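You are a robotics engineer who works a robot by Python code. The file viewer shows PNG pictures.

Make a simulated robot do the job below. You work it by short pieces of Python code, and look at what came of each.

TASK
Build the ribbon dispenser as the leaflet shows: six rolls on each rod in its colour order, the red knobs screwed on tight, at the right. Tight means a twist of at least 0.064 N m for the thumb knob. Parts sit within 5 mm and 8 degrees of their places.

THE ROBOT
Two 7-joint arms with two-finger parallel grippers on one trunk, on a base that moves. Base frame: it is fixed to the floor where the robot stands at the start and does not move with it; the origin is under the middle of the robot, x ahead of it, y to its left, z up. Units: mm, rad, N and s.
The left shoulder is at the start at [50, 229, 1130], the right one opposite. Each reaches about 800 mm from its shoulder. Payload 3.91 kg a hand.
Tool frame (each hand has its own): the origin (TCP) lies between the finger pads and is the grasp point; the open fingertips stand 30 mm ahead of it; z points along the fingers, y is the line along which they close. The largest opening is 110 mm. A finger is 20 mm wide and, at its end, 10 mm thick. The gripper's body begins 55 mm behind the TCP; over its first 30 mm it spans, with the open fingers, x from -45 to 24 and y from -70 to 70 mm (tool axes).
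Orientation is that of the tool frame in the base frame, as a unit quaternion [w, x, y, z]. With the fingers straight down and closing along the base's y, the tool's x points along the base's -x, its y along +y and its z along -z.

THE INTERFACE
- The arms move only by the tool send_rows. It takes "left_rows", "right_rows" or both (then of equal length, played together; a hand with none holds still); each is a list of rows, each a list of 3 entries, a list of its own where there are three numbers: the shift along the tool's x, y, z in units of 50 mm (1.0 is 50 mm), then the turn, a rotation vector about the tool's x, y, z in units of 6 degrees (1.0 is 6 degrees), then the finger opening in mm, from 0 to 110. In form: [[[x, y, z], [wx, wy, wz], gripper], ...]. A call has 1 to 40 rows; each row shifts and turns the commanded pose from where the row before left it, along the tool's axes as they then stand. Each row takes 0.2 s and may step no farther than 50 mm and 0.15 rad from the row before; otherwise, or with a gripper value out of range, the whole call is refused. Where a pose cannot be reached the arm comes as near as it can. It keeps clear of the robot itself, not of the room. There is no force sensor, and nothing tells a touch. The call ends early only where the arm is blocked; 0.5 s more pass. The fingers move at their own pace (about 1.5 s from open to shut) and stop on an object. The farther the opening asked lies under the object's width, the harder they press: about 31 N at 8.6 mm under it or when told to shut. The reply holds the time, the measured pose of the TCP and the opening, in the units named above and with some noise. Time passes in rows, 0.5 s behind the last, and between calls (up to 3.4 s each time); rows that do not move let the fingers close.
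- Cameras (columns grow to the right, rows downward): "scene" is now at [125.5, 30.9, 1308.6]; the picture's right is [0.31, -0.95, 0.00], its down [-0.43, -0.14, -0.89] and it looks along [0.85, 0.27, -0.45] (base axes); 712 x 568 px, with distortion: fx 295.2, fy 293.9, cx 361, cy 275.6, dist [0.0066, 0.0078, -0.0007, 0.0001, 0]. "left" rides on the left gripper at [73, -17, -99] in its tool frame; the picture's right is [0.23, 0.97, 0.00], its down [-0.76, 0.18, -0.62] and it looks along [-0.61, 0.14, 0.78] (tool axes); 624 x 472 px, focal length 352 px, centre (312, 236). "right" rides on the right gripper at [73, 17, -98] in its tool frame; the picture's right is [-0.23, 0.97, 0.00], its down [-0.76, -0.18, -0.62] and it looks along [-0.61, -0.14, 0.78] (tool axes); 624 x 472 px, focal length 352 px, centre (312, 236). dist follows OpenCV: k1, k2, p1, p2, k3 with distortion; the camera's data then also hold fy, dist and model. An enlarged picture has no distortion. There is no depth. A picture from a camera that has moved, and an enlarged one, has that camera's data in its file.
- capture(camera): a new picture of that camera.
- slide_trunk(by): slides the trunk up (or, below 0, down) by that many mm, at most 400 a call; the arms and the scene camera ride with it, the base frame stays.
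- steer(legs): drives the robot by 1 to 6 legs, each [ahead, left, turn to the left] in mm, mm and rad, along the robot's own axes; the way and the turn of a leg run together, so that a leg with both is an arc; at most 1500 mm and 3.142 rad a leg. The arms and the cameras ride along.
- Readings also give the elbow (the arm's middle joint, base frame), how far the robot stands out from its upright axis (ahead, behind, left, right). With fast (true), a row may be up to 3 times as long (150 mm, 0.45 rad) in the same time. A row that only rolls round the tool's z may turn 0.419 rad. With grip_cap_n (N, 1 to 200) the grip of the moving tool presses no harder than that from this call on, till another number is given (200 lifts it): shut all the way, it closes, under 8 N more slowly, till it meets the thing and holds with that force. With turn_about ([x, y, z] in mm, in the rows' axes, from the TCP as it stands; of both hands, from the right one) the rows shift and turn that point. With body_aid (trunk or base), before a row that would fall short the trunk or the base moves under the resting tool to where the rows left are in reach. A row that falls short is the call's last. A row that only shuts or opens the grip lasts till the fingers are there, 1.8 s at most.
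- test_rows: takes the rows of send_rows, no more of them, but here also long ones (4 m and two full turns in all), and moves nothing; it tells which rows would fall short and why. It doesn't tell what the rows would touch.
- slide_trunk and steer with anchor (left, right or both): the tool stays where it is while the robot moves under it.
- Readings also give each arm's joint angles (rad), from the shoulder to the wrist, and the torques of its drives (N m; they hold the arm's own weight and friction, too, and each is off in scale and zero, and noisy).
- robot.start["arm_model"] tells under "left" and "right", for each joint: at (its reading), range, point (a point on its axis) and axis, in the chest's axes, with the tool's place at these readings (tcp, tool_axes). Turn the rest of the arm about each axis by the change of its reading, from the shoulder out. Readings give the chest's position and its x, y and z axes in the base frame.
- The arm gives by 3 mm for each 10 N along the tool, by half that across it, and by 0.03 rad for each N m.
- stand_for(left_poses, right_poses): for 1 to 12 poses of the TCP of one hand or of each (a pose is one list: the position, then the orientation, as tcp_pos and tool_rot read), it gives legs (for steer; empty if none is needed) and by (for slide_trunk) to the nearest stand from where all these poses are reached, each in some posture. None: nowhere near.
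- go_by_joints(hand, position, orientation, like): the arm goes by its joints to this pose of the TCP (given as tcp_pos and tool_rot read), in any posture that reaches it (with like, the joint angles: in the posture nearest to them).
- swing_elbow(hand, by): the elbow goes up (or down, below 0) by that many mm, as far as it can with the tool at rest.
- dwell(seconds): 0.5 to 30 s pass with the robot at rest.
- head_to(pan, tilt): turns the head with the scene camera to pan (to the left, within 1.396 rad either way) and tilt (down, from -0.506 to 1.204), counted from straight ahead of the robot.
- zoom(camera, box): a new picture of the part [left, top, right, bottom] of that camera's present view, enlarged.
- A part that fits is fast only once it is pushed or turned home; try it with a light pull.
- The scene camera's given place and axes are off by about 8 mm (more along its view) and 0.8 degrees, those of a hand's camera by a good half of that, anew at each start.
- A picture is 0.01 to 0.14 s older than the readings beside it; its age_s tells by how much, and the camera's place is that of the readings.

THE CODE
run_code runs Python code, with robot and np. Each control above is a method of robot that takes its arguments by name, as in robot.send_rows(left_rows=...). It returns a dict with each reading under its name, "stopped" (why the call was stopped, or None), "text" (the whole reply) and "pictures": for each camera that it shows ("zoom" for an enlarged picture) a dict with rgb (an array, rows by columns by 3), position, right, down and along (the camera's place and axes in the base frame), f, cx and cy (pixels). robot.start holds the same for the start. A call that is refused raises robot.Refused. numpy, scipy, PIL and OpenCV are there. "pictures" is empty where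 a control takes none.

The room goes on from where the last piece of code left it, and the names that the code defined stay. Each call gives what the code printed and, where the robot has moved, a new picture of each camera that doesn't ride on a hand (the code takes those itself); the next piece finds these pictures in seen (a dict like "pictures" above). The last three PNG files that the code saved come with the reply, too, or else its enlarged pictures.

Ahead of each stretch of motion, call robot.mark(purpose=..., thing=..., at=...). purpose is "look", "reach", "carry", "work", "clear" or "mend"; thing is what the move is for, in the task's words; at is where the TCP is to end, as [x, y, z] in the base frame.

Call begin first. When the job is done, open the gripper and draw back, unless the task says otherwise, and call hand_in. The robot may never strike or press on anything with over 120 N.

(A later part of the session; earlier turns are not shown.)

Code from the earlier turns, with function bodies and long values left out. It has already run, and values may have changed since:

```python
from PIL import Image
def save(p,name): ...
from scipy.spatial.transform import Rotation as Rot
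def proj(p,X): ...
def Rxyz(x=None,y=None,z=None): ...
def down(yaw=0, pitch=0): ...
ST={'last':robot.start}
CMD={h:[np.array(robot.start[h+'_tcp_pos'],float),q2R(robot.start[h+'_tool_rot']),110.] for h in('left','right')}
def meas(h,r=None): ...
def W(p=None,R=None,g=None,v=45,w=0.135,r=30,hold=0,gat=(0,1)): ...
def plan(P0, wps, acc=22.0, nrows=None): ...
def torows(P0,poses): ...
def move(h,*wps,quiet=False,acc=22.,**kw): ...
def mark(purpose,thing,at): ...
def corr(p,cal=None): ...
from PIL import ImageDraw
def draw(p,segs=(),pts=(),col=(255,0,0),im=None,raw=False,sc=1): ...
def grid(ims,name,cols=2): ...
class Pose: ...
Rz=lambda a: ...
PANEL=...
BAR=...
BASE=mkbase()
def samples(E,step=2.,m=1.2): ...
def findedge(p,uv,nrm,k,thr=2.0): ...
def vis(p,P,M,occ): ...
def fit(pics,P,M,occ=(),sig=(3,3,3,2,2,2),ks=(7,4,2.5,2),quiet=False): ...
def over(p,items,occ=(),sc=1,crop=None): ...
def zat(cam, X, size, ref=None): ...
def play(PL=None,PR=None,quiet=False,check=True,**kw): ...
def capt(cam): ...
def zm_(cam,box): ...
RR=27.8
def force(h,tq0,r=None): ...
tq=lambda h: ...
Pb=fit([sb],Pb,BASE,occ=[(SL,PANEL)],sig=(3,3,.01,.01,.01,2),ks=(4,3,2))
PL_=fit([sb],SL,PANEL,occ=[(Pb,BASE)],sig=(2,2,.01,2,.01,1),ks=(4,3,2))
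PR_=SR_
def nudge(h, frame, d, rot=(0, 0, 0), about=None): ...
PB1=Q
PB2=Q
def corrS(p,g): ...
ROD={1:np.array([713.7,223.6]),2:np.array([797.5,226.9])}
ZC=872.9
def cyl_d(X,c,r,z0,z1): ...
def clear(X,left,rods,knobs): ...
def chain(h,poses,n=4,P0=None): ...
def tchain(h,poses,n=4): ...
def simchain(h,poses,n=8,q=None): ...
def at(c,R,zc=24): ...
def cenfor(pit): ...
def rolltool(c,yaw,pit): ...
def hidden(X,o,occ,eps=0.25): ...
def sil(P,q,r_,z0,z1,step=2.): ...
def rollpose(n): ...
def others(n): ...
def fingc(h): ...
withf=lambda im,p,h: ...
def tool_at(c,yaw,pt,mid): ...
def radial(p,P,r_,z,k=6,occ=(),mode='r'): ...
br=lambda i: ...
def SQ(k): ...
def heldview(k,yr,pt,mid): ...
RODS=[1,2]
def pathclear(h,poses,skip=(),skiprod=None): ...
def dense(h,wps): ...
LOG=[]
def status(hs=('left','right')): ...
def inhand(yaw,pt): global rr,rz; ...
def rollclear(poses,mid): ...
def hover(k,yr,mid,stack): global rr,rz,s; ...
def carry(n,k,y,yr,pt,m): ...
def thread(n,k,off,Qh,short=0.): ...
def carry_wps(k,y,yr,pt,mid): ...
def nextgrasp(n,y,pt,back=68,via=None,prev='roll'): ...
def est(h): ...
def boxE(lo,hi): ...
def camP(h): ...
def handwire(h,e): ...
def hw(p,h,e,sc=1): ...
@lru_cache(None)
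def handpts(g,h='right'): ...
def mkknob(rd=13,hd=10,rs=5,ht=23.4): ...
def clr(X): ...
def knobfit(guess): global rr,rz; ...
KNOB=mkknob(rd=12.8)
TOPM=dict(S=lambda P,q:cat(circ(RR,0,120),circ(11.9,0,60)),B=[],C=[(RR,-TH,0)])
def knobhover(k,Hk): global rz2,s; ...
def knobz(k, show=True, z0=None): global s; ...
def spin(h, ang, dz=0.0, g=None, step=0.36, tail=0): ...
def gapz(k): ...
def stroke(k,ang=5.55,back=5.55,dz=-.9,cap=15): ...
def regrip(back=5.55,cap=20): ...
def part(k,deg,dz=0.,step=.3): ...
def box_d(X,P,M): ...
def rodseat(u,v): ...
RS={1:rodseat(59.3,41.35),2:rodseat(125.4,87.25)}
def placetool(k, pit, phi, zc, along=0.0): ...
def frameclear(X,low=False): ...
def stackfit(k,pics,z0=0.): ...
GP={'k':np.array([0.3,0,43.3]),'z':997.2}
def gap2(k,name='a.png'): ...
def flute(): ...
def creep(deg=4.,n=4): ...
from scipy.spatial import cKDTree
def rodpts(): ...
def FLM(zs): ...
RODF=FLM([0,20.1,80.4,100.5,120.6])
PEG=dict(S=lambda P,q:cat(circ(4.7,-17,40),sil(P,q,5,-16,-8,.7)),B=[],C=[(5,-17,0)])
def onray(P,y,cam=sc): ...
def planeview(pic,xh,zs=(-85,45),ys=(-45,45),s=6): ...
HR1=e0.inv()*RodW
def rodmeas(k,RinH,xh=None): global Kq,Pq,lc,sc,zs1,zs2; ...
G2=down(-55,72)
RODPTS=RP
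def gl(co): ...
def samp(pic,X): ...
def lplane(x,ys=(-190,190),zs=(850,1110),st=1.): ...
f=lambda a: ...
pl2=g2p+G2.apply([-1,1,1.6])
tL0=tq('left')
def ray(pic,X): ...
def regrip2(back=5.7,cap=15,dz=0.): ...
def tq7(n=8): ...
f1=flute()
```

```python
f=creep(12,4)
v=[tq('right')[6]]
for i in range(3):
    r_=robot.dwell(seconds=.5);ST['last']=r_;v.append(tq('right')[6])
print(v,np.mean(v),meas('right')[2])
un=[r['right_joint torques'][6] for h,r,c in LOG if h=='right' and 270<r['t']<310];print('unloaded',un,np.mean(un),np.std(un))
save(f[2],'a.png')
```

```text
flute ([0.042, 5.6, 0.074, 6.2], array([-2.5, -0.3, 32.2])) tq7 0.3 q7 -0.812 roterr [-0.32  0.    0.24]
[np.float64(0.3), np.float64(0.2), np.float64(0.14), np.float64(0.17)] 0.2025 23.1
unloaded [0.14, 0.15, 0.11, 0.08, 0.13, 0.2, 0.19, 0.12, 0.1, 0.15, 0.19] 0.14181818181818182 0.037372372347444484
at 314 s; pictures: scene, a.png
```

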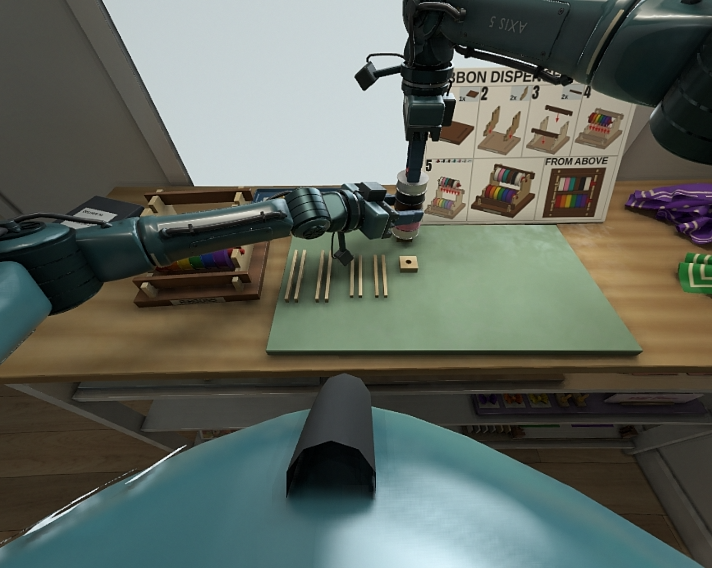

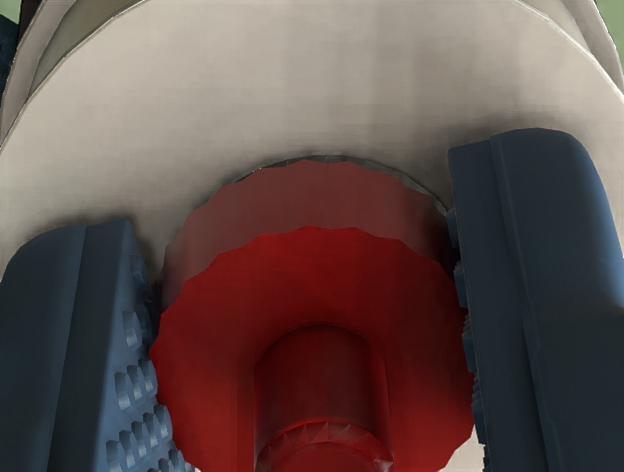

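```python
p,R,g=CMD['right'];print(R.as_euler('ZYX',degrees=True))
g0=CMD['right'][2];CMD['right'][2]=36
restR=np.array([640,20,1070.])
wr=[W(p+[0,0,48],v=30,r=18),W(restR,down(-60,10),60,hold=1)]
PR1=[[p,R,36]]+plan(CMD['right'],wr);CMD['right'][2]=g0
eG=Pose(pl2+[-1,0,-.3],G2);HR2=eG.inv()*Pose(np.array([*ROD[2],ZC+1]),Rz(0));print(HR2([0,0,64.55]),HR1([0,0,64.55]),HR1.R.apply([0,0,1]),HR2.R.apply([0,0,1]))
S2=RS[2];ax2=S2.R.apply([0,0,1]);T2=placetool(2,72,48,24,along=0)
cH=(HR2([0,0,64.55])+HR1([0,0,64.55]))/2+[0,0,.7]
T2=Pose(S2([0,0,0])-T2.R.apply(cH),T2.R);hov2=T2.p+[0,0,33]+ax2*.5
Rm2=G2*Rot.from_rotvec((G2.inv()*T2.R).as_rotvec()*.85);print(np.degrees((G2.inv()*T2.R).magnitude()),T2)
wl0=plan(CMD['left'],[W(pl2,G2,v=5,hold=1)])
wl=[W(pl2+[0,0,16],v=9,r=4),W(pl2+[0,0,44],v=22,r=16),W([735,440,1075],Rm2,r=50),W(hov2+[-8,-4,75],T2.R,r=42),W(hov2,v=20,hold=1)]
PL1=[list(CMD['left'])]*2+wl0+plan([pl2,G2,0],wl);print(len(wl0),len(PL1),len(PR1))
RPh2=HR2(RODPTS)
for i in range(len(PL1)):
    a=PL1[i];b=PR1[min(i,len(PR1)-1)]
    XL=a[0]+a[1].apply(handpts(51,'left'));XR=b[0]+b[1].apply(handpts(round(b[2]),'right'));XS=a[0]+a[1].apply(RPh2)
    t=cKDTree(XR);fs=frameclear(XS,True);fl=frameclear(XL,True)
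    print(i,np.round(a[0]),'R-L %.0f R-rod %.0f'%(t.query(XL)[0].min(),t.query(XS)[0].min()),'rod',min(fs,key=fs.get),round(min(fs.values()),1),'hand',min(fl,key=fl.get),round(min(fl.values()),1),'minz',XS[:,2].min().round())
n=max(len(PL1),len(PR1));PR1+=[PR1[-1]]*(n-len(PR1))
print(robot.test_rows(left_rows=torows(CMD['left'],PL1),right_rows=torows(CMD['right'],PR1))['text'])
```

```text
[ 89.12   0.   180.  ]
[-4.36 -0.18 21.56] [-3.54  0.77 23.53] [-0.94  0.01 -0.35] [-0.95  0.   -0.31]
91.73671567714085 P[739.58 607.27 957.84] rpy[130.57 -11.94 110.61]
4 26 10
0 [786. 245. 926.] R-L 39 R-rod 7 rod base 253.4 hand R 103.7 minz 841.0
1 [786. 245. 926.] R-L 45 R-rod 14 rod base 253.4 hand R 103.7 minz 841.0
2 [786. 245. 930.] R-L 63 R-rod 33 rod base 254.0 hand R 103.7 minz 845.0
3 [786. 245. 934.] R-L 84 R-rod 36 rod base 254.6 hand R 103.7 minz 849.0
4 [786. 245. 938.] R-L 108 R-rod 61 rod base 255.2 hand R 103.8 minz 853.0
5 [786. 245. 941.] R-L 119 R-rod 86 rod base 255.9 hand R 103.9 minz 857.0
6 [786. 245. 950.] R-L 138 R-rod 118 rod base 256.7 hand R 105.5 minz 866.0
7 [786. 245. 962.] R-L 163 R-rod 154 rod base 258.4 hand R 108.7 minz 878.0
8 [785. 249. 986.] R-L 185 R-rod 177 rod base 257.4 hand R 117.5 minz 901.0
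9 [780. 267. 995.] R-L 205 R-rod 193 rod base 234.9 hand R 127.7 minz 909.0
10 [ 775.  286. 1004.] R-L 205 R-rod 200 rod rear 208.1 hand front 132.8 minz 917.0
11 [ 770.  305. 1013.] R-L 207 R-rod 209 rod rear 181.2 hand R 130.3 minz 927.0
12 [ 765.  324. 1022.] R-L 210 R-rod 219 rod rear 155.8 hand R 130.1 minz 939.0
13 [ 760.  343. 1031.] R-L 214 R-rod 228 rod rear 133.2 hand R 136.7 minz 951.0
14 [ 755.  362. 1039.] R-L 217 R-rod 236 rod rear 112.6 hand R 146.0 minz 961.0
15 [ 750.  381. 1048.] R-L 214 R-rod 243 rod rear 92.5 hand rear 146.9 minz 973.0
16 [ 745.  401. 1057.] R-L 212 R-rod 253 rod R 79.8 hand rear 138.3 minz 986.0
17 [ 740.  420. 1066.] R-L 210 R-rod 265 rod R 72.2 hand R 126.7 minz 1001.0
18 [ 736.  451. 1072.] R-L 221 R-rod 288 rod R 62.9 hand R 101.1 minz 1014.0
19 [ 734.  495. 1072.] R-L 251 R-rod 327 rod R 64.5 hand R 75.1 minz 1019.0
20 [ 733.  539. 1069.] R-L 286 R-rod 368 rod R 69.8 hand R 66.0 minz 1021.0
21 [ 732.  581. 1064.] R-L 319 R-rod 408 rod R 66.6 hand R 72.0 minz 1020.0
22 [ 734.  602. 1044.] R-L 337 R-rod 435 rod R 46.0 hand rear 68.6 minz 1001.0
23 [ 736.  605. 1023.] R-L 341 R-rod 445 rod L 25.9 hand rear 54.9 minz 981.0
24 [ 738.  606. 1004.] R-L 345 R-rod 454 rod L 8.8 hand rear 45.0 minz 961.0
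25 [740. 607. 991.] R-L 348 R-rod 460 rod L 6.7 hand rear 32.1 minz 948.0
every row is in reach
at 314 s; pictures: scene
```

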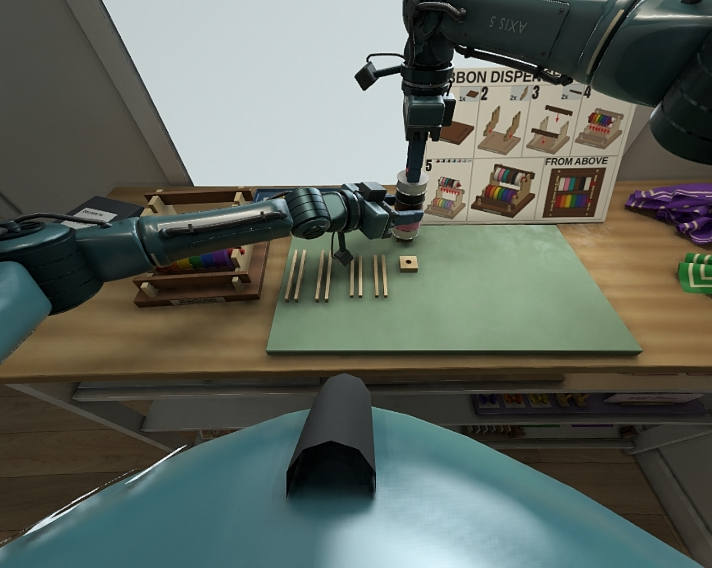

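```python
mark('clear','red knob',restR)
play(PR=[PR1[0]],quiet=True)
play(PL=wl0,PR=PR1[1:10]);print('left',force('left',tL0))
sc=capt('scene');s2=zat('scene',[[*ROD[2],1000]],48,sc);s2['occ']=[];lc=capt('left')
Tt=fit([s2],Pose([*ROD[2],993.3],Rz(0)),TOPM,occ=[(Pose([*ROD[2],997],Rz(0)),KNOB)],sig=(3,3,.01,.01,.01,.01),ks=(16,10,5,3))
Kk=fit([s2],Pose([*ROD[2],996.8],Rz(0)),KNOB,sig=(3,3,.01,.01,.01,.01),ks=(14,8,5,4))
so,SM=stackfit(2,[lc]);print('stack in left tool',est('left').inv()(so[0].p))
grid([over(s2,[(Kk,KNOB),(Tt,TOPM)]),over(lc,[(so[0],SM)])],'a.png')
```

```text
left t 317.5 cmd [786.11 244.91 941.27] err [0.49 0.29 1.03] fk [ 1.87 -0.88 -0.89] rot [ 0.16 -0.19 -0.04] open 50.8 | q [1.23, 0.419, -1.508, 1.52, 0.812, -0.248, 0.469] tq [14.31, -0.72, 6.5, 2.27, -0.06, 1.12, -0.09]
right t 317.5 cmd [ 640.   20. 1070.] err [ 0.1 -1.8 -0.2] fk [ 1.5  -2.48 -1.06] rot [-0.02  0.09  0.17] open 59.5 | q [2.046, 1.035, -1.733, 1.934, -1.419, 1.785, -1.192] tq [9.92, -2.97, 5.23, -1.44, -0.01, 0.09, 0.16]
left [ 0.43 -0.62  0.42 -0.01 -0.   -0.01]
fit dx [ 2.79 -0.42  0.   -0.   -0.    0.  ] n [30] med 0.36 P[800.29 226.48 993.3 ] rpy[-0. -0.  0.]
fit dx [ 2.86 -0.43  0.    0.    0.   -0.  ] n [82] med 0.61 P[800.36 226.47 996.8 ] rpy[ 0.  0. -0.]
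stack in left tool [-1.53 -1.38 22.84]
at 318 s; pictures: scene, a.png
```

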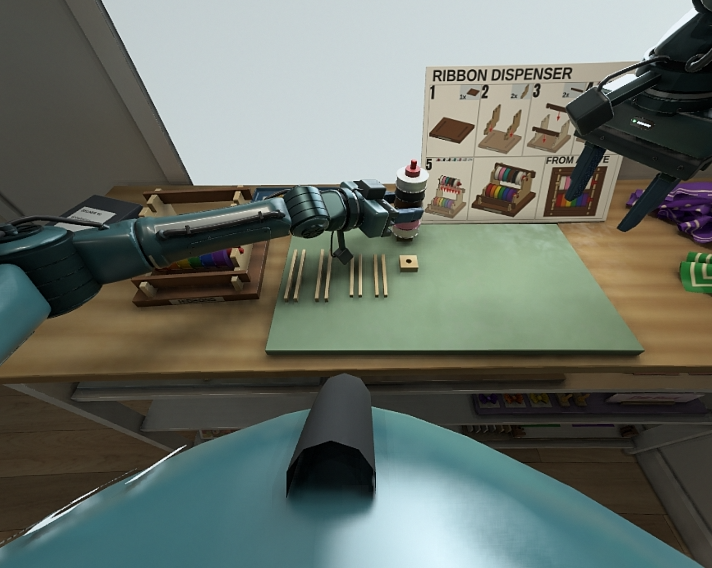

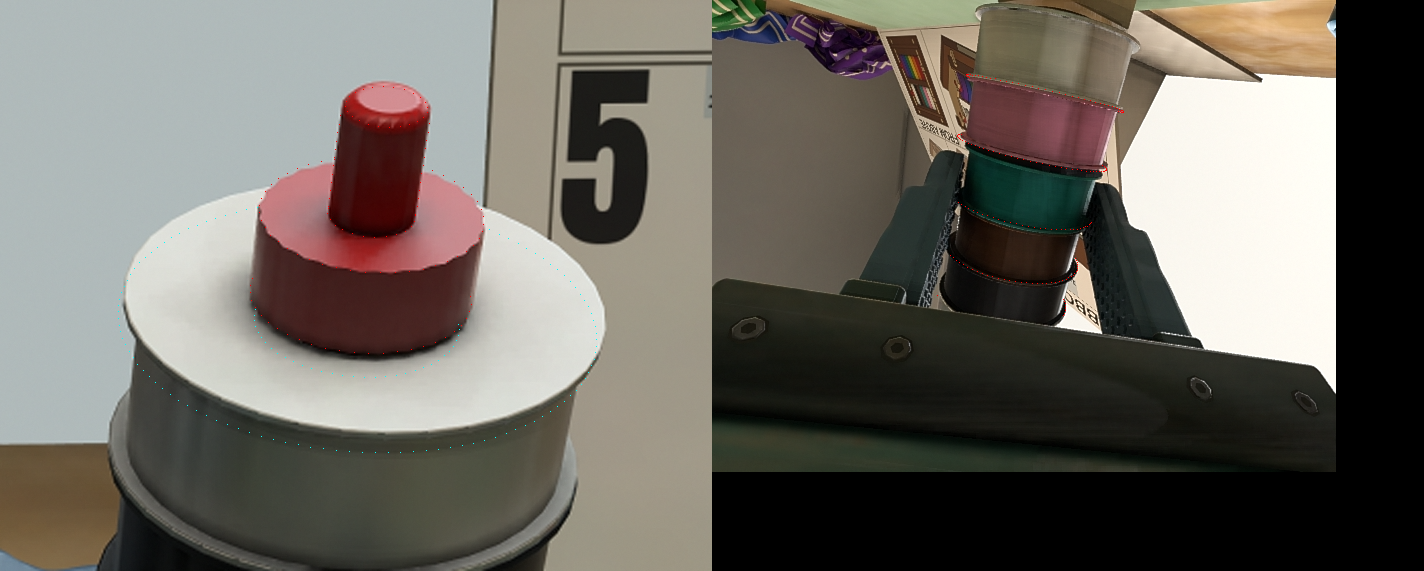

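```python
cH=HR1([0,0,64.55])*[1,0,1]+[.3,0,.3];T2=Pose(S2([0,0,0])-T2.R.apply(cH),T2.R)
hov2=T2.p+[0,0,34]
wl=[W(pl2+[0,0,18],v=9,r=4),W(pl2+[0,0,46],v=22,r=16),W([735,440,1075],Rm2,r=50),W(hov2+[-8,-4,75],T2.R,r=42),W(hov2,v=20,hold=1)]
mark('carry','rod with six rolls',hov2);move('left',*wl);RODS.remove(2)
rodmeas(2,HR1)
```

```text
left t 322.0 cmd [739.63 606.42 992.29] err [-1.13 -2.52 -0.19] fk [ 1.29 -1.86  0.12] rot [-0.26 -0.06 -0.12] open 50.8 | q [1.962, 0.878, -2.114, 2.011, 0.791, -1.353, -0.037] tq [12.04, -2.36, 6.14, -1.28, -0.76, -0.12, -0.14]
panel shifts [0.1  0.14 0.  ] [0.64 0.51 0.  ]
model peg [ 31.31  -1.78 -62.8 ] knob [36.98  1.84 60.44] 
seen  peg [ 31.31  -7.61 -65.27] knob [36.98  2.32 61.64]  want z -64.7 / 58.7
at 322 s; pictures: scene, a.png
```

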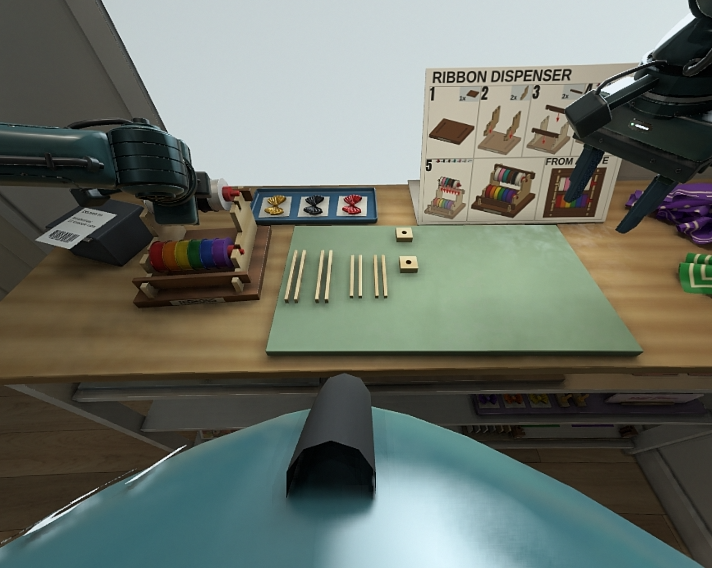

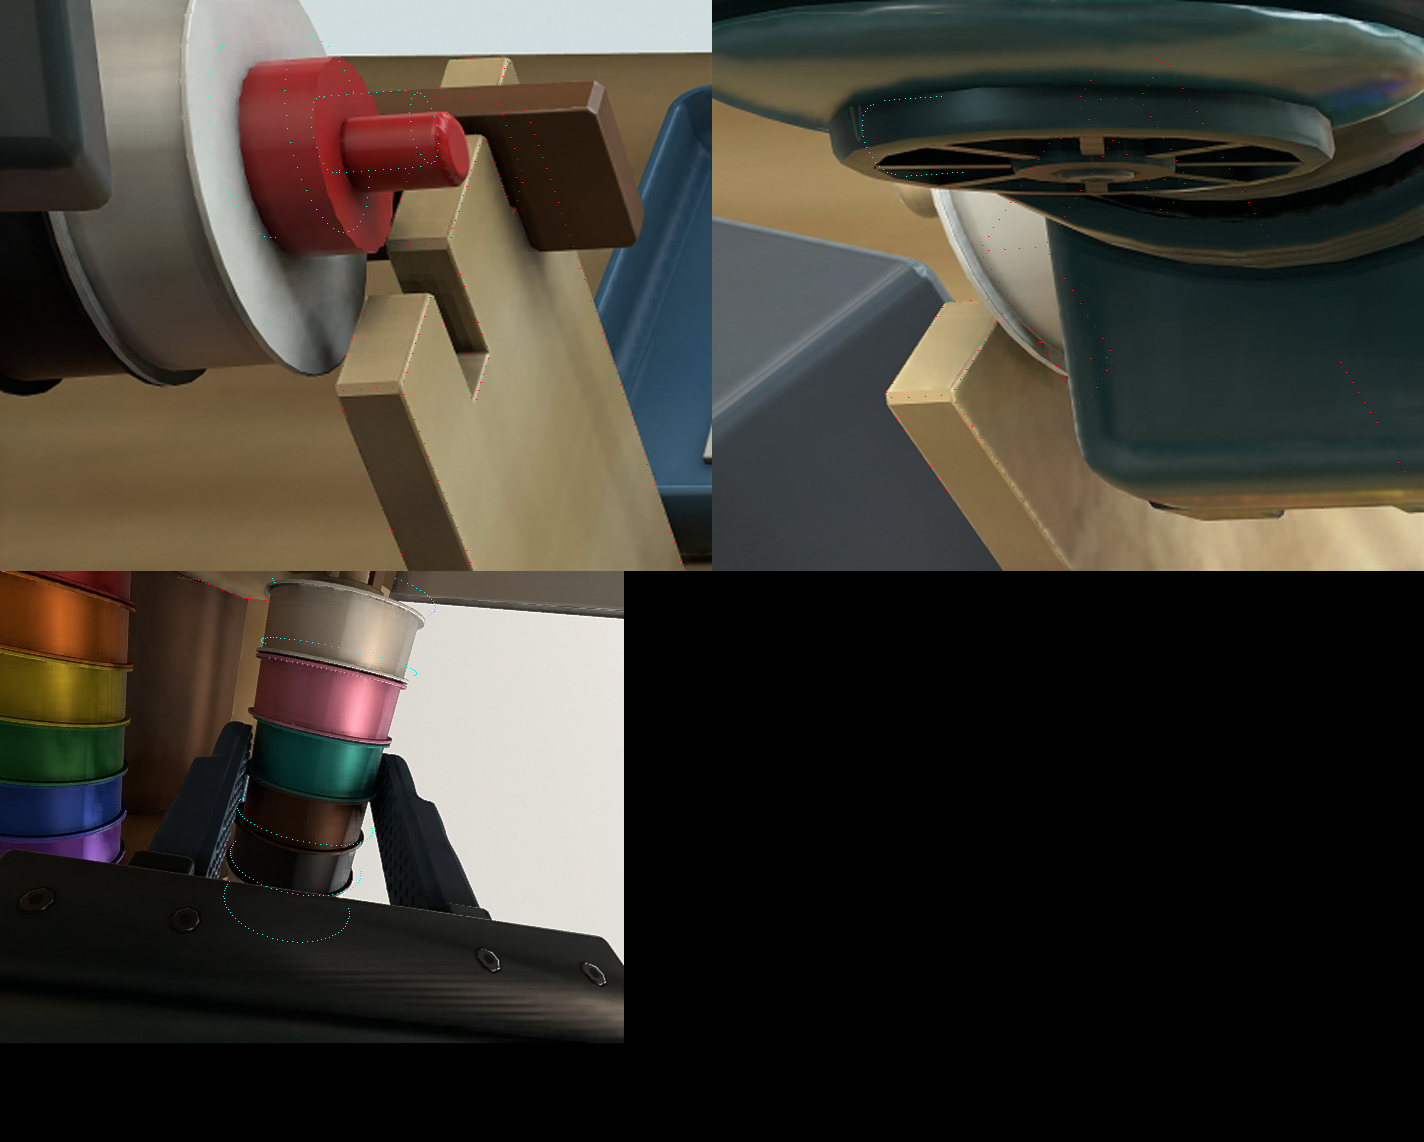

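```python
S_=RS[2];e=est('left');Rw=e*HR1
def kfit(pic,K0,span=4):
    q=corr(pic);best=None
    for a in(-span,-span/2,0,span/2,span):
        for b in(-span,-span/2,0,span/2,span):
            K=Pose(K0.p+a*q['right']+b*q['down'],K0.R)
            Q=fit([pic],K,KNOB,sig=(3,3,3,.01,.01,.01),ks=(10,6,4),quiet=True);qq,X,uv,nr=vis(pic,Q,KNOB,[]);mm,ok,gr=findedge(pic,uv,nr,2);sco=(np.minimum(gr,12)*ok).mean()
            if best is None or sco>best[0]: best=(sco,Q)
    return best[1]
zk=zat('scene',[Rw([0,0,135])+[0,0,-12]],46,sc);zk['occ']=[]
Kq=kfit(zk,Rw*Pose([0,0,123.4],Rz(0)));Kq=fit([zk],Kq,KNOB,sig=(3,3,3,3,3,.01),ks=(5,4,3))
Rq=fit([zk],PR_,PANEL,occ=[(Kq,KNOB),(Rw,dict(B=[],C=[(RR+3,0,126)])),(PB1,BAR)],sig=(2,2,.01,.01,.01,.01),ks=(12,8,4,3))
for y in(-3,-1.5,0,1.5,3): print(y,'knob',onray(Kq.p-(Rq.p-PR_.p),y))
print('axis',S_.R.inv().apply(Kq.R.apply([0,0,1]))*57.3)
o=S_.inv()(corr(lc)['position']);print('cam',o,'model',S_.inv()(Rw.p),S_.inv()(Rw([0,0,123.4])))
c0=np.array([33.,0]);u=(o[:2]-c0)/np.linalg.norm(o[:2]-c0);print('dist',np.linalg.norm(o[:2]-c0),u)
Sv=Pose(S_([*c0,0]),Rxyz(x=S_.R.apply([*u,0]),z=ax2));S_=Sv
planeview(lc,0,zs=(-80,55),s=9).save('b.png');S_=RS[2]
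zp=zat('scene',[Rw([0,0,-12])-[0,0,5]],34,sc);zp['occ']=[]
grid([over(zk,[(Kq,KNOB),(Rq,PANEL)]),draw(zp)],'a.png')
```

```text
fit dx [-0.53 -0.1  -0.33 -0.59 -0.61  0.  ] n [78] med 0.37 P[761.77 548.72 976.47] rpy[ -88.3   -28.95 -175.01]
fit dx [ 0.14  0.08  0.   -0.    0.   -0.  ] n [69] med 0.44 P[730.16 534.91 855.19] rpy[ 0.04 -0.    6.95]
-3 knob [30.34 -3.   61.84]
-1.5 knob [31.29 -1.5  62.48]
0 knob [32.24  0.   63.12]
1.5 knob [33.19  1.5  63.76]
3 knob [34.14  3.   64.4 ]
axis [ 1.5   1.23 57.27]
cam [110.69 111.61 -35.01] model [ 31.99  -1.34 -62.82] [36.98  1.84 60.44]
dist 135.9860832484809 [0.57 0.82]
at 322 s; pictures: b.png, a.png
```

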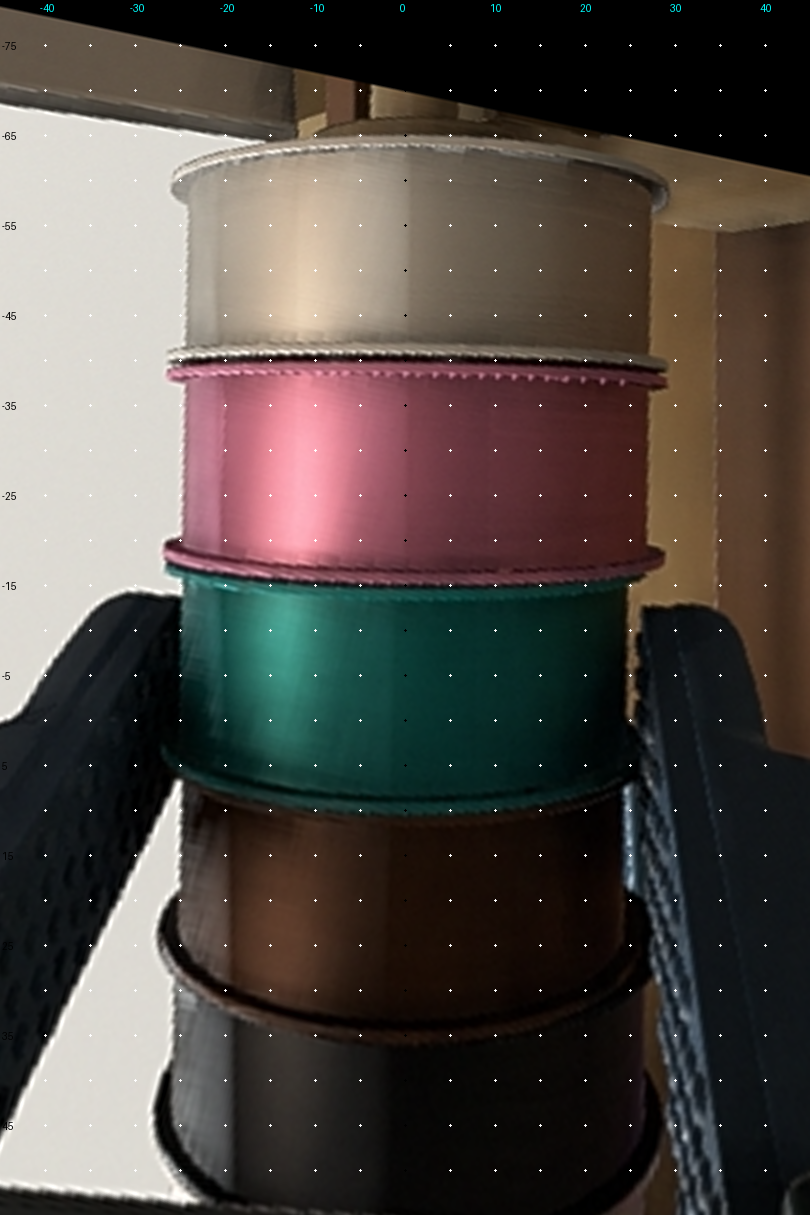

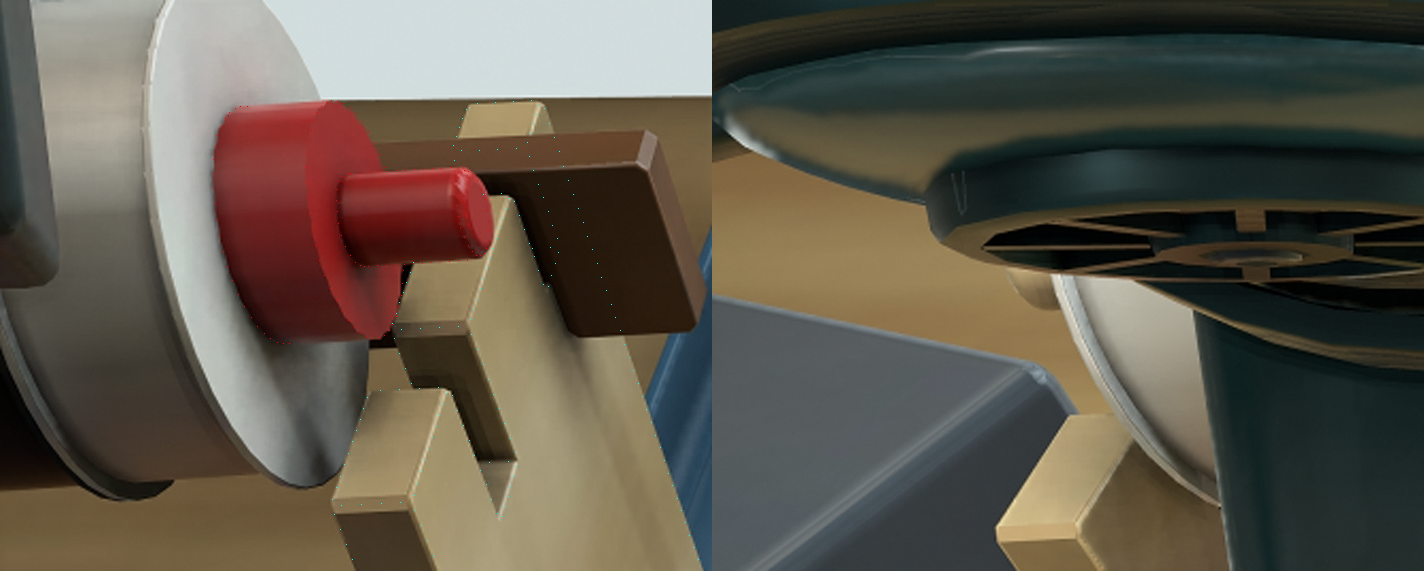

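```python
oc=[(Rw,dict(B=[],C=[(RR+3,-3,128)])),(RS[1],dict(B=[],C=[(RR+1,-66,60)]))]
zq=zm_('left',[100,0,420,242]);zq['occ']=lc['occ']
Lh=fit([lc,zq],PL_,PANEL,occ=oc+[(PB1,BAR),(PB2,BAR)],sig=(2,2,2,.01,.01,.01),ks=(8,5,3,2))
Bh=fit([lc,zq],Pb,BASE,occ=oc+[(PB1,BAR),(PB2,BAR),(PL_,PANEL),(PR_,PANEL)],sig=(2,2,.5,.01,.01,.1),ks=(8,5,3,2))
Bb=fit([lc,zq],PB1,BAR,occ=oc+[(PL_,PANEL),(PR_,PANEL)],sig=(2,2,2,.01,.01,.01),ks=(8,5,3,2))
print('panel shift',S_.R.inv().apply(Lh.p-PL_.p),'base shift',S_.R.inv().apply(Bh.p-Pb.p),'bar',S_.R.inv().apply(Bb.p-PB1.p))
it=[(Lh,PANEL),(Bh,BASE),(Bb,BAR)]
S_=RS[1];o=S_.inv()(corr(lc)['position']);c0=np.array([-1.2,0]);u1=(o[:2]-c0)/np.linalg.norm(o[:2]-c0);print('dist',np.linalg.norm(o[:2]-c0),u1)
S_=Pose(S_([*c0,0]),Rxyz(x=S_.R.apply([*u1,0]),z=ax2));pv=planeview(lc,0,zs=(-80,55),ys=(-45,30),s=8);S_=RS[2]
grid([over(zq,it,occ=oc),over(lc,it,occ=oc)],'a.png');pv.save('b.png')
```

```text
fit dx [ 1.04  0.33  1.05  0.   -0.   -0.  ] n [25, 24] med 0.16 P[712.81 682.71 856.26] rpy[ 0.06 -0.01  7.01]
fit dx [ 2.25  0.63  0.17  0.   -0.   -0.01] n [46, 45] med 0.22 P[722.07 609.08 855.37] rpy[ 0.   -0.    6.97]
fit dx [0. 0. 0. 0. 0. 0.] n [] med 0.0 P[794.36 617.13 935.1 ] rpy[  0.01  -0.1  -82.9 ]
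panel shift [ 1.05 -1.04 -0.33] base shift [ 0.17 -2.25 -0.63] bar [0. 0. 0.]
dist 164.23076819653542 [0.96 0.28]
at 322 s; pictures: a.png, b.png
```

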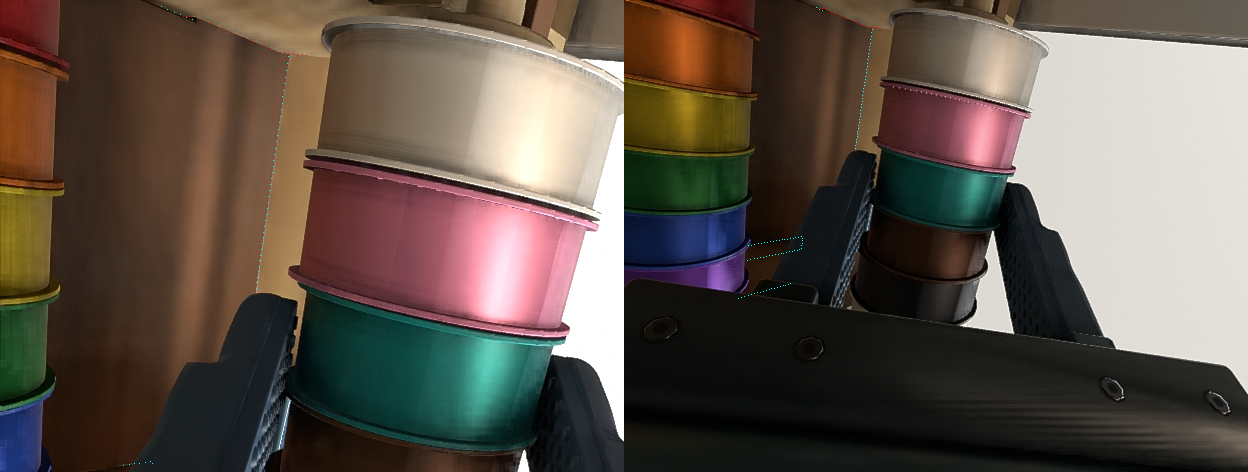

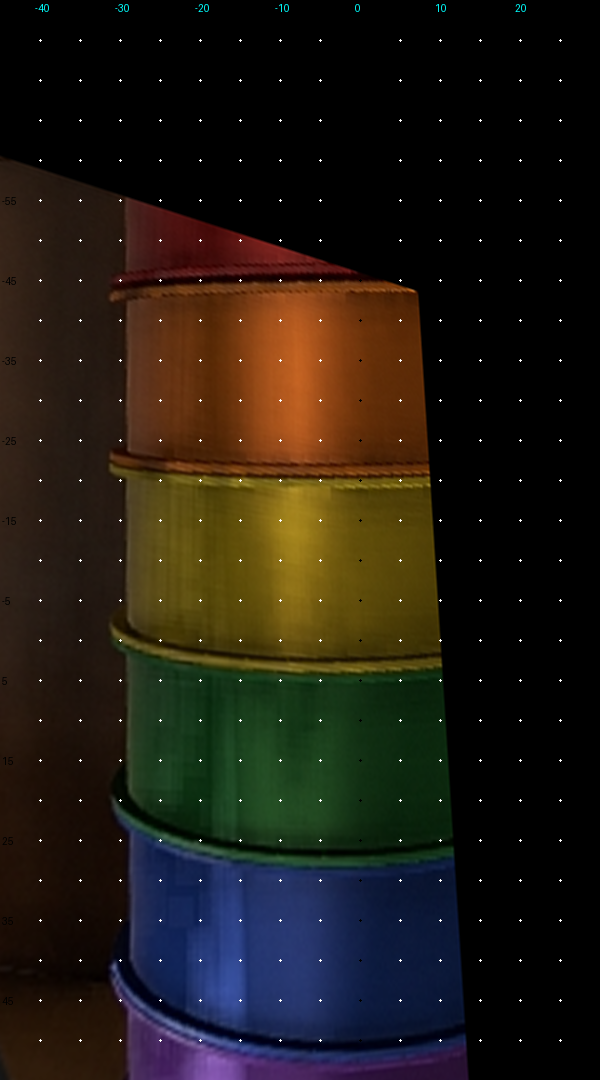

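```python
e0=est('left');dv=np.array([.0257,.0162,1]);dv/=np.linalg.norm(dv)
RodW=Pose(S_(np.array([33.6,2.0,64.0])-dv*123.4),Rxyz(x=[0,0,1],z=S_.R.apply(dv)));HR2=e0.inv()*RodW
p_,R_=nudge('left',S_,[-2.5,-1.0,-5.3],(.95,-1.5,0),about=S_([32,1,5]))
mark('carry','rod with six rolls',p_-[0,0,30]);move('left',W(p_,R_,v=6,hold=1))
def meas2():
    global sc,lc,Kq,zk,S_
    S_=RS[2];e=est('left');Rw=e*HR2;sc=capt('scene');lc=capt('left');Kp=Rw*Pose([0,0,123.4],Rz(0))
    zk=zat('scene',[S_([14,0,68])],46,sc);zk['occ']=[]
    Rq=fit([zk],PR_,PANEL,occ=[(Kp,KNOB),(Rw,dict(B=[],C=[(RR+3,0,126)])),(PB1,BAR)],sig=(2,2,.01,.01,.01,.01),ks=(8,4,3),quiet=True)
    zk['occ']=[(Rq,PANEL)];Kq=kfit(zk,Kp,2)
    print('model peg',S_.inv()(Rw([0,0,-10])),'knob',S_.inv()(Kp.p))
    for y in(-1,0,1): print('knob seen',onray(Kq.p-(Rq.p-PR_.p),y))
    oc=[(Rw,dict(B=[],C=[(RR+3,-3,128)])),(RS[1],dict(B=[],C=[(RR+1,-66,60)]))]
    Bh=fit([lc],Pb,BASE,occ=oc+[(PB1,BAR),(PB2,BAR),(PL_,PANEL),(PR_,PANEL)],sig=(2,2,.5,.01,.01,.1),ks=(8,5,3,2),quiet=True);print('base shift in hand camera',S_.R.inv().apply(Bh.p-Pb.p))
    zp=zat('scene',[S_([14,0,-68])],46,sc)
    grid([over(zk,[(Kq,KNOB),(Rq,PANEL)]),over(zp,[(Rw,PEG)]),over(lc,[(Rw,RODF),(PL_,PANEL)]),draw(zm_('left',[220,0,440,166]))],'a.png')
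meas2()
```

```text
left t 322.7 cmd [740.06 611.06 989.8 ] err [-0.06 -2.96  1.7 ] fk [ 1.67 -1.97  1.23] rot [-0.09 -0.1  -0.15] open 50.8 | q [1.958, 0.869, -2.122, 2.002, 0.78, -1.374, -0.037] tq [11.66, -2.6, 5.76, -1.15, -0.97, -0.22, -0.15]
model peg [ 30.82  -0.46 -74.43] knob [30.39 -0.46 58.97]
knob seen [29.39 -1.   57.76]
knob seen [30.02  0.   58.2 ]
knob seen [30.66  1.   58.64]
base shift in hand camera [ 0.12 -2.76 -0.65]
at 323 s; pictures: scene, a.png
```

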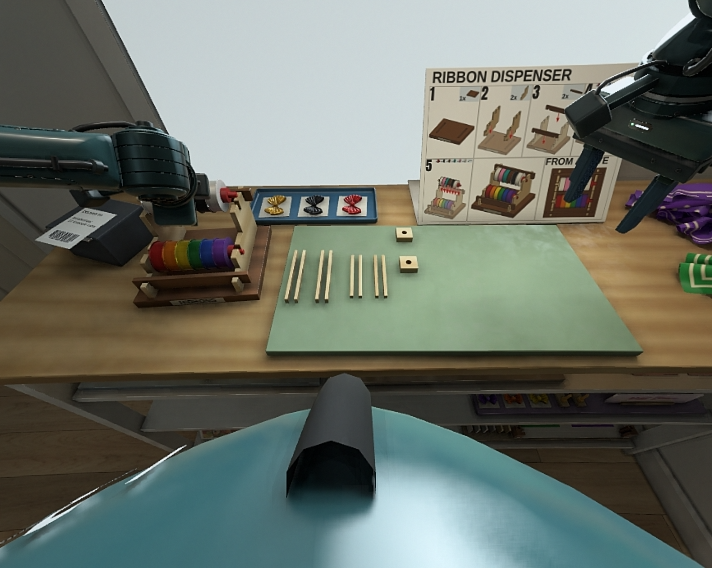

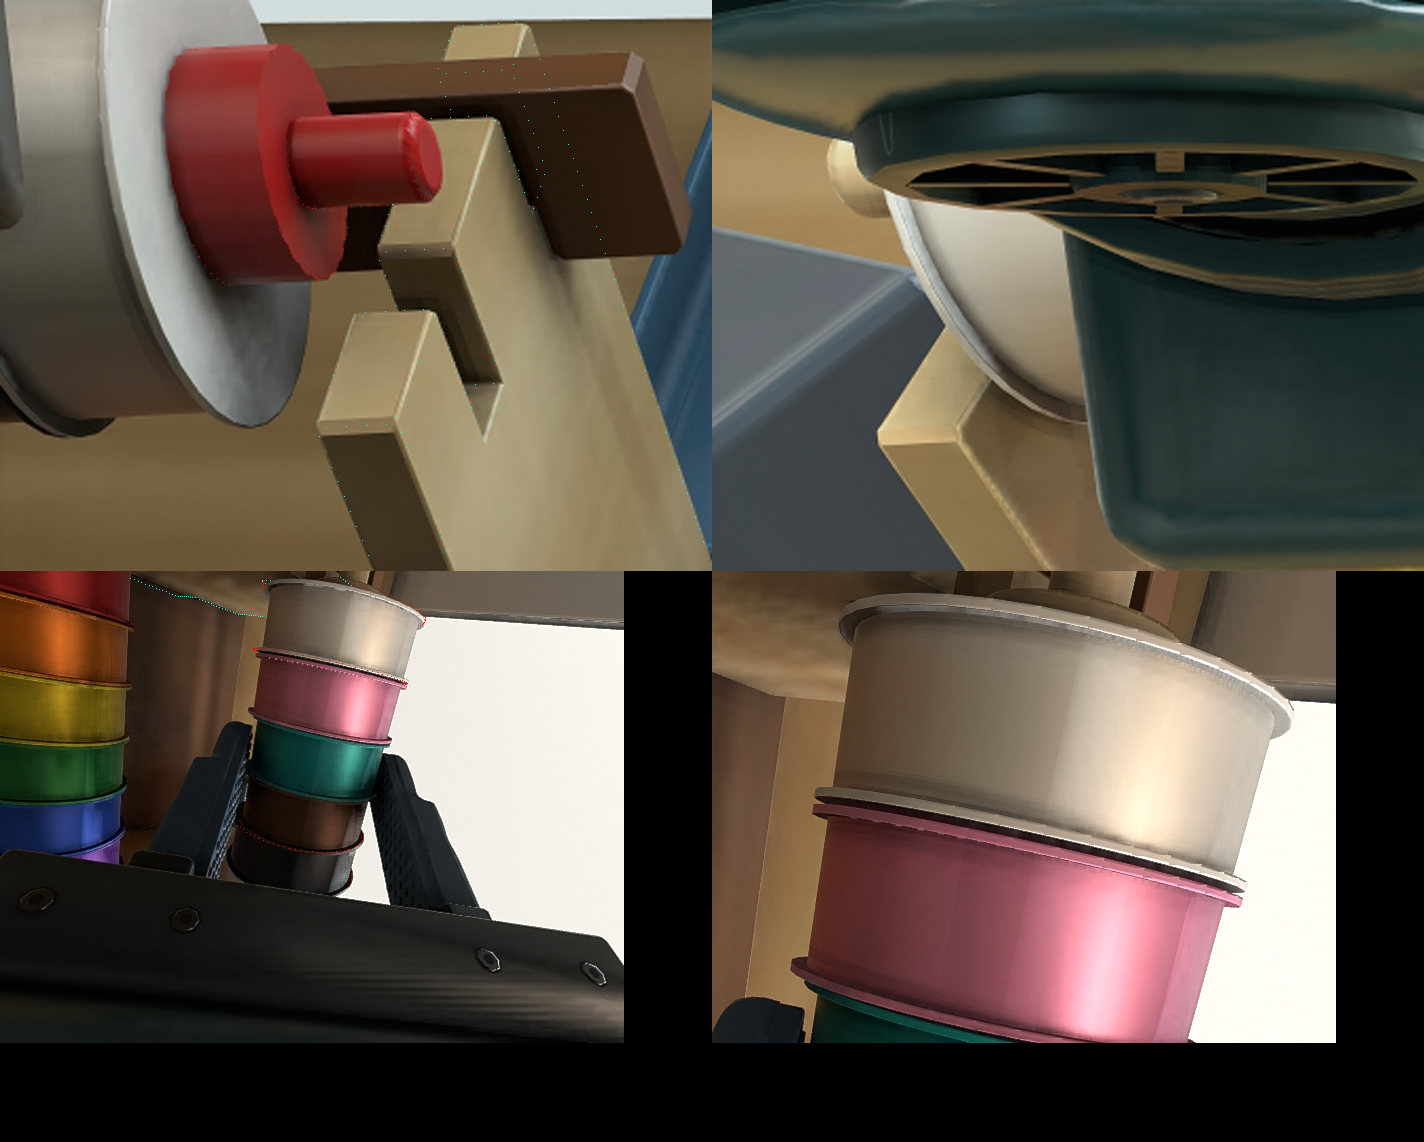

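```python
t0=tq('left');p_=CMD['left'][0]+S_.R.apply([-13.5,0,.4])
move('left',W(p_,v=5,hold=1));print('F',force('left',t0));meas2()
```

```text
left t 323.5 cmd [740.11 610.67 976.3 ] err [ 0.19 -0.87  5.3 ] fk [-0.04 -1.16  4.61] rot [ 0.48 -0.61 -0.28] open 50.7 | q [1.93, 0.862, -2.131, 1.998, 0.742, -1.372, -0.016] tq [8.73, -2.45, 3.68, -0.36, 0.16, 0.21, 0.06]
F [-0.91 -0.07 -6.25 -0.31 -0.02 -0.01]
model peg [ 19.96  -1.06 -75.17] knob [18.36 -0.76 58.22]
knob seen [17.58 -1.   58.22]
knob seen [18.24  0.   58.65]
knob seen [18.9   1.   59.09]
base shift in hand camera [ 0.   -0.   -0.44]
at 324 s; pictures: scene, a.png
```

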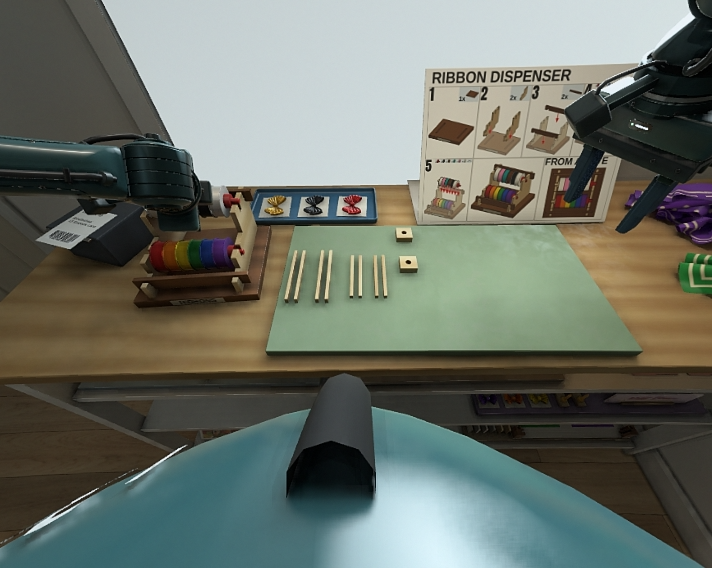

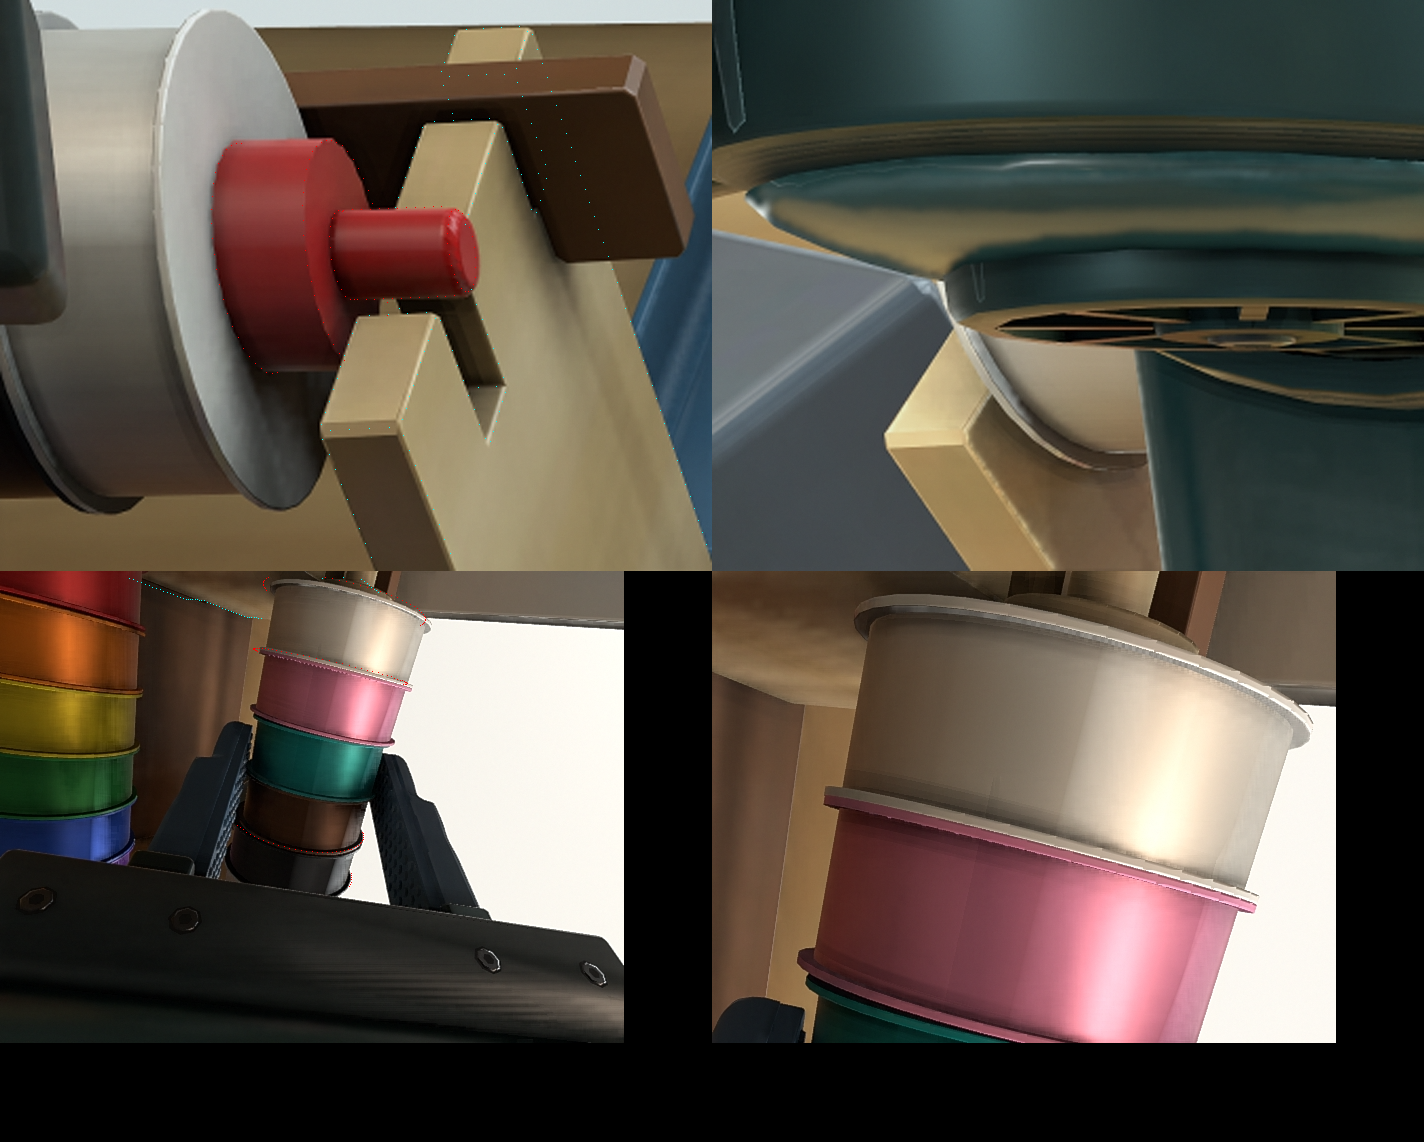

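```python
Kf=fit([zk],Kq,KNOB,sig=(3,3,3,4,4,.01),ks=(5,4,3));print('axis',S_.R.inv().apply(Kf.R.apply([0,0,1]))*57.3,onray(Kf.p,0))
o=S_.inv()(corr(lc)['position']);c0=np.array([22.,0]);u=(o[:2]-c0)/np.linalg.norm(o[:2]-c0);print('cam',o,'dist',np.linalg.norm(o[:2]-c0),u)
zt_=zm_('left',[250,0,440,144]);zt_['occ']=[]
S_=Pose(S_([*c0,0]),Rxyz(x=S_.R.apply([*u,0]),z=ax2));planeview(zt_,0,zs=(-80,-30),ys=(-35,35),s=18).save('b.png');S_=RS[2]
z3=zm_('left',[290,0,394,79]);z3['occ']=[]
im=draw(z3,sc=2);d=ImageDraw.Draw(im)
for hh,col in((20,(255,0,0)),):
    pass
X,D=samples(PANEL['E']);uv=proj(corr(z3),PL_(X));ok=(np.abs(PL_.inv()(PL_(X))[:,2]-95)<25)
for u_ in uv[ok]*2: d.ellipse([u_[0]-1,u_[1]-1,u_[0]+1,u_[1]+1],fill=(0,255,255))
Image.fromarray((255*(np.asarray(im)/255.)**.6).astype(np.uint8)).save('a.png')
print([np.round(S_.inv()(PL_(np.array(e_))),1).tolist() for e_ in PANEL['E'] if abs(S_.inv()(PL_(np.array(e_)))[:,1]).max()<30 and S_.inv()(PL_(np.array(e_)))[:,0].min()>-8][:12])
```

```text
fit dx [ 0.29 -0.06 -0.31  0.68 -2.12 -0.  ] n [75] med 0.22 P[763.84 554.58 961.06] rpy[-167.03  -87.12  -95.36]
axis [-2.8  -0.58 57.23] [18.68  0.   58.73]
cam [ 97.84 111.09 -36.28] dist 134.50815202408785 [0.56 0.83]
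[[[13.9, 27.6, -69.8], [13.9, 6.0, -69.8]], [[14.0, 27.6, -78.7], [14.0, 6.0, -78.7]], [[13.9, 27.6, -69.8], [14.0, 27.6, -78.7]], [[13.9, 6.0, -69.8], [-5.1, 6.0, -69.9]], [[14.0, 6.0, -78.7], [-5.0, 6.0, -78.8]], [[13.9, 6.0, -69.8], [14.0, 6.0, -78.7]], [[-5.1, 6.0, -69.9], [-5.1, -6.0, -69.8]], [[-5.0, 6.0, -78.8], [-5.0, -6.0, -78.7]], [[-5.1, 6.0, -69.9], [-5.0, 6.0, -78.8]], [[-5.1, -6.0, -69.8], [13.9, -6.0, -69.8]], [[-5.0, -6.0, -78.7], [14.0, -6.0, -78.7]], [[-5.1, -6.0, -69.8], [-5.0, -6.0, -78.7]]]
at 324 s; pictures: b.png, a.png
```

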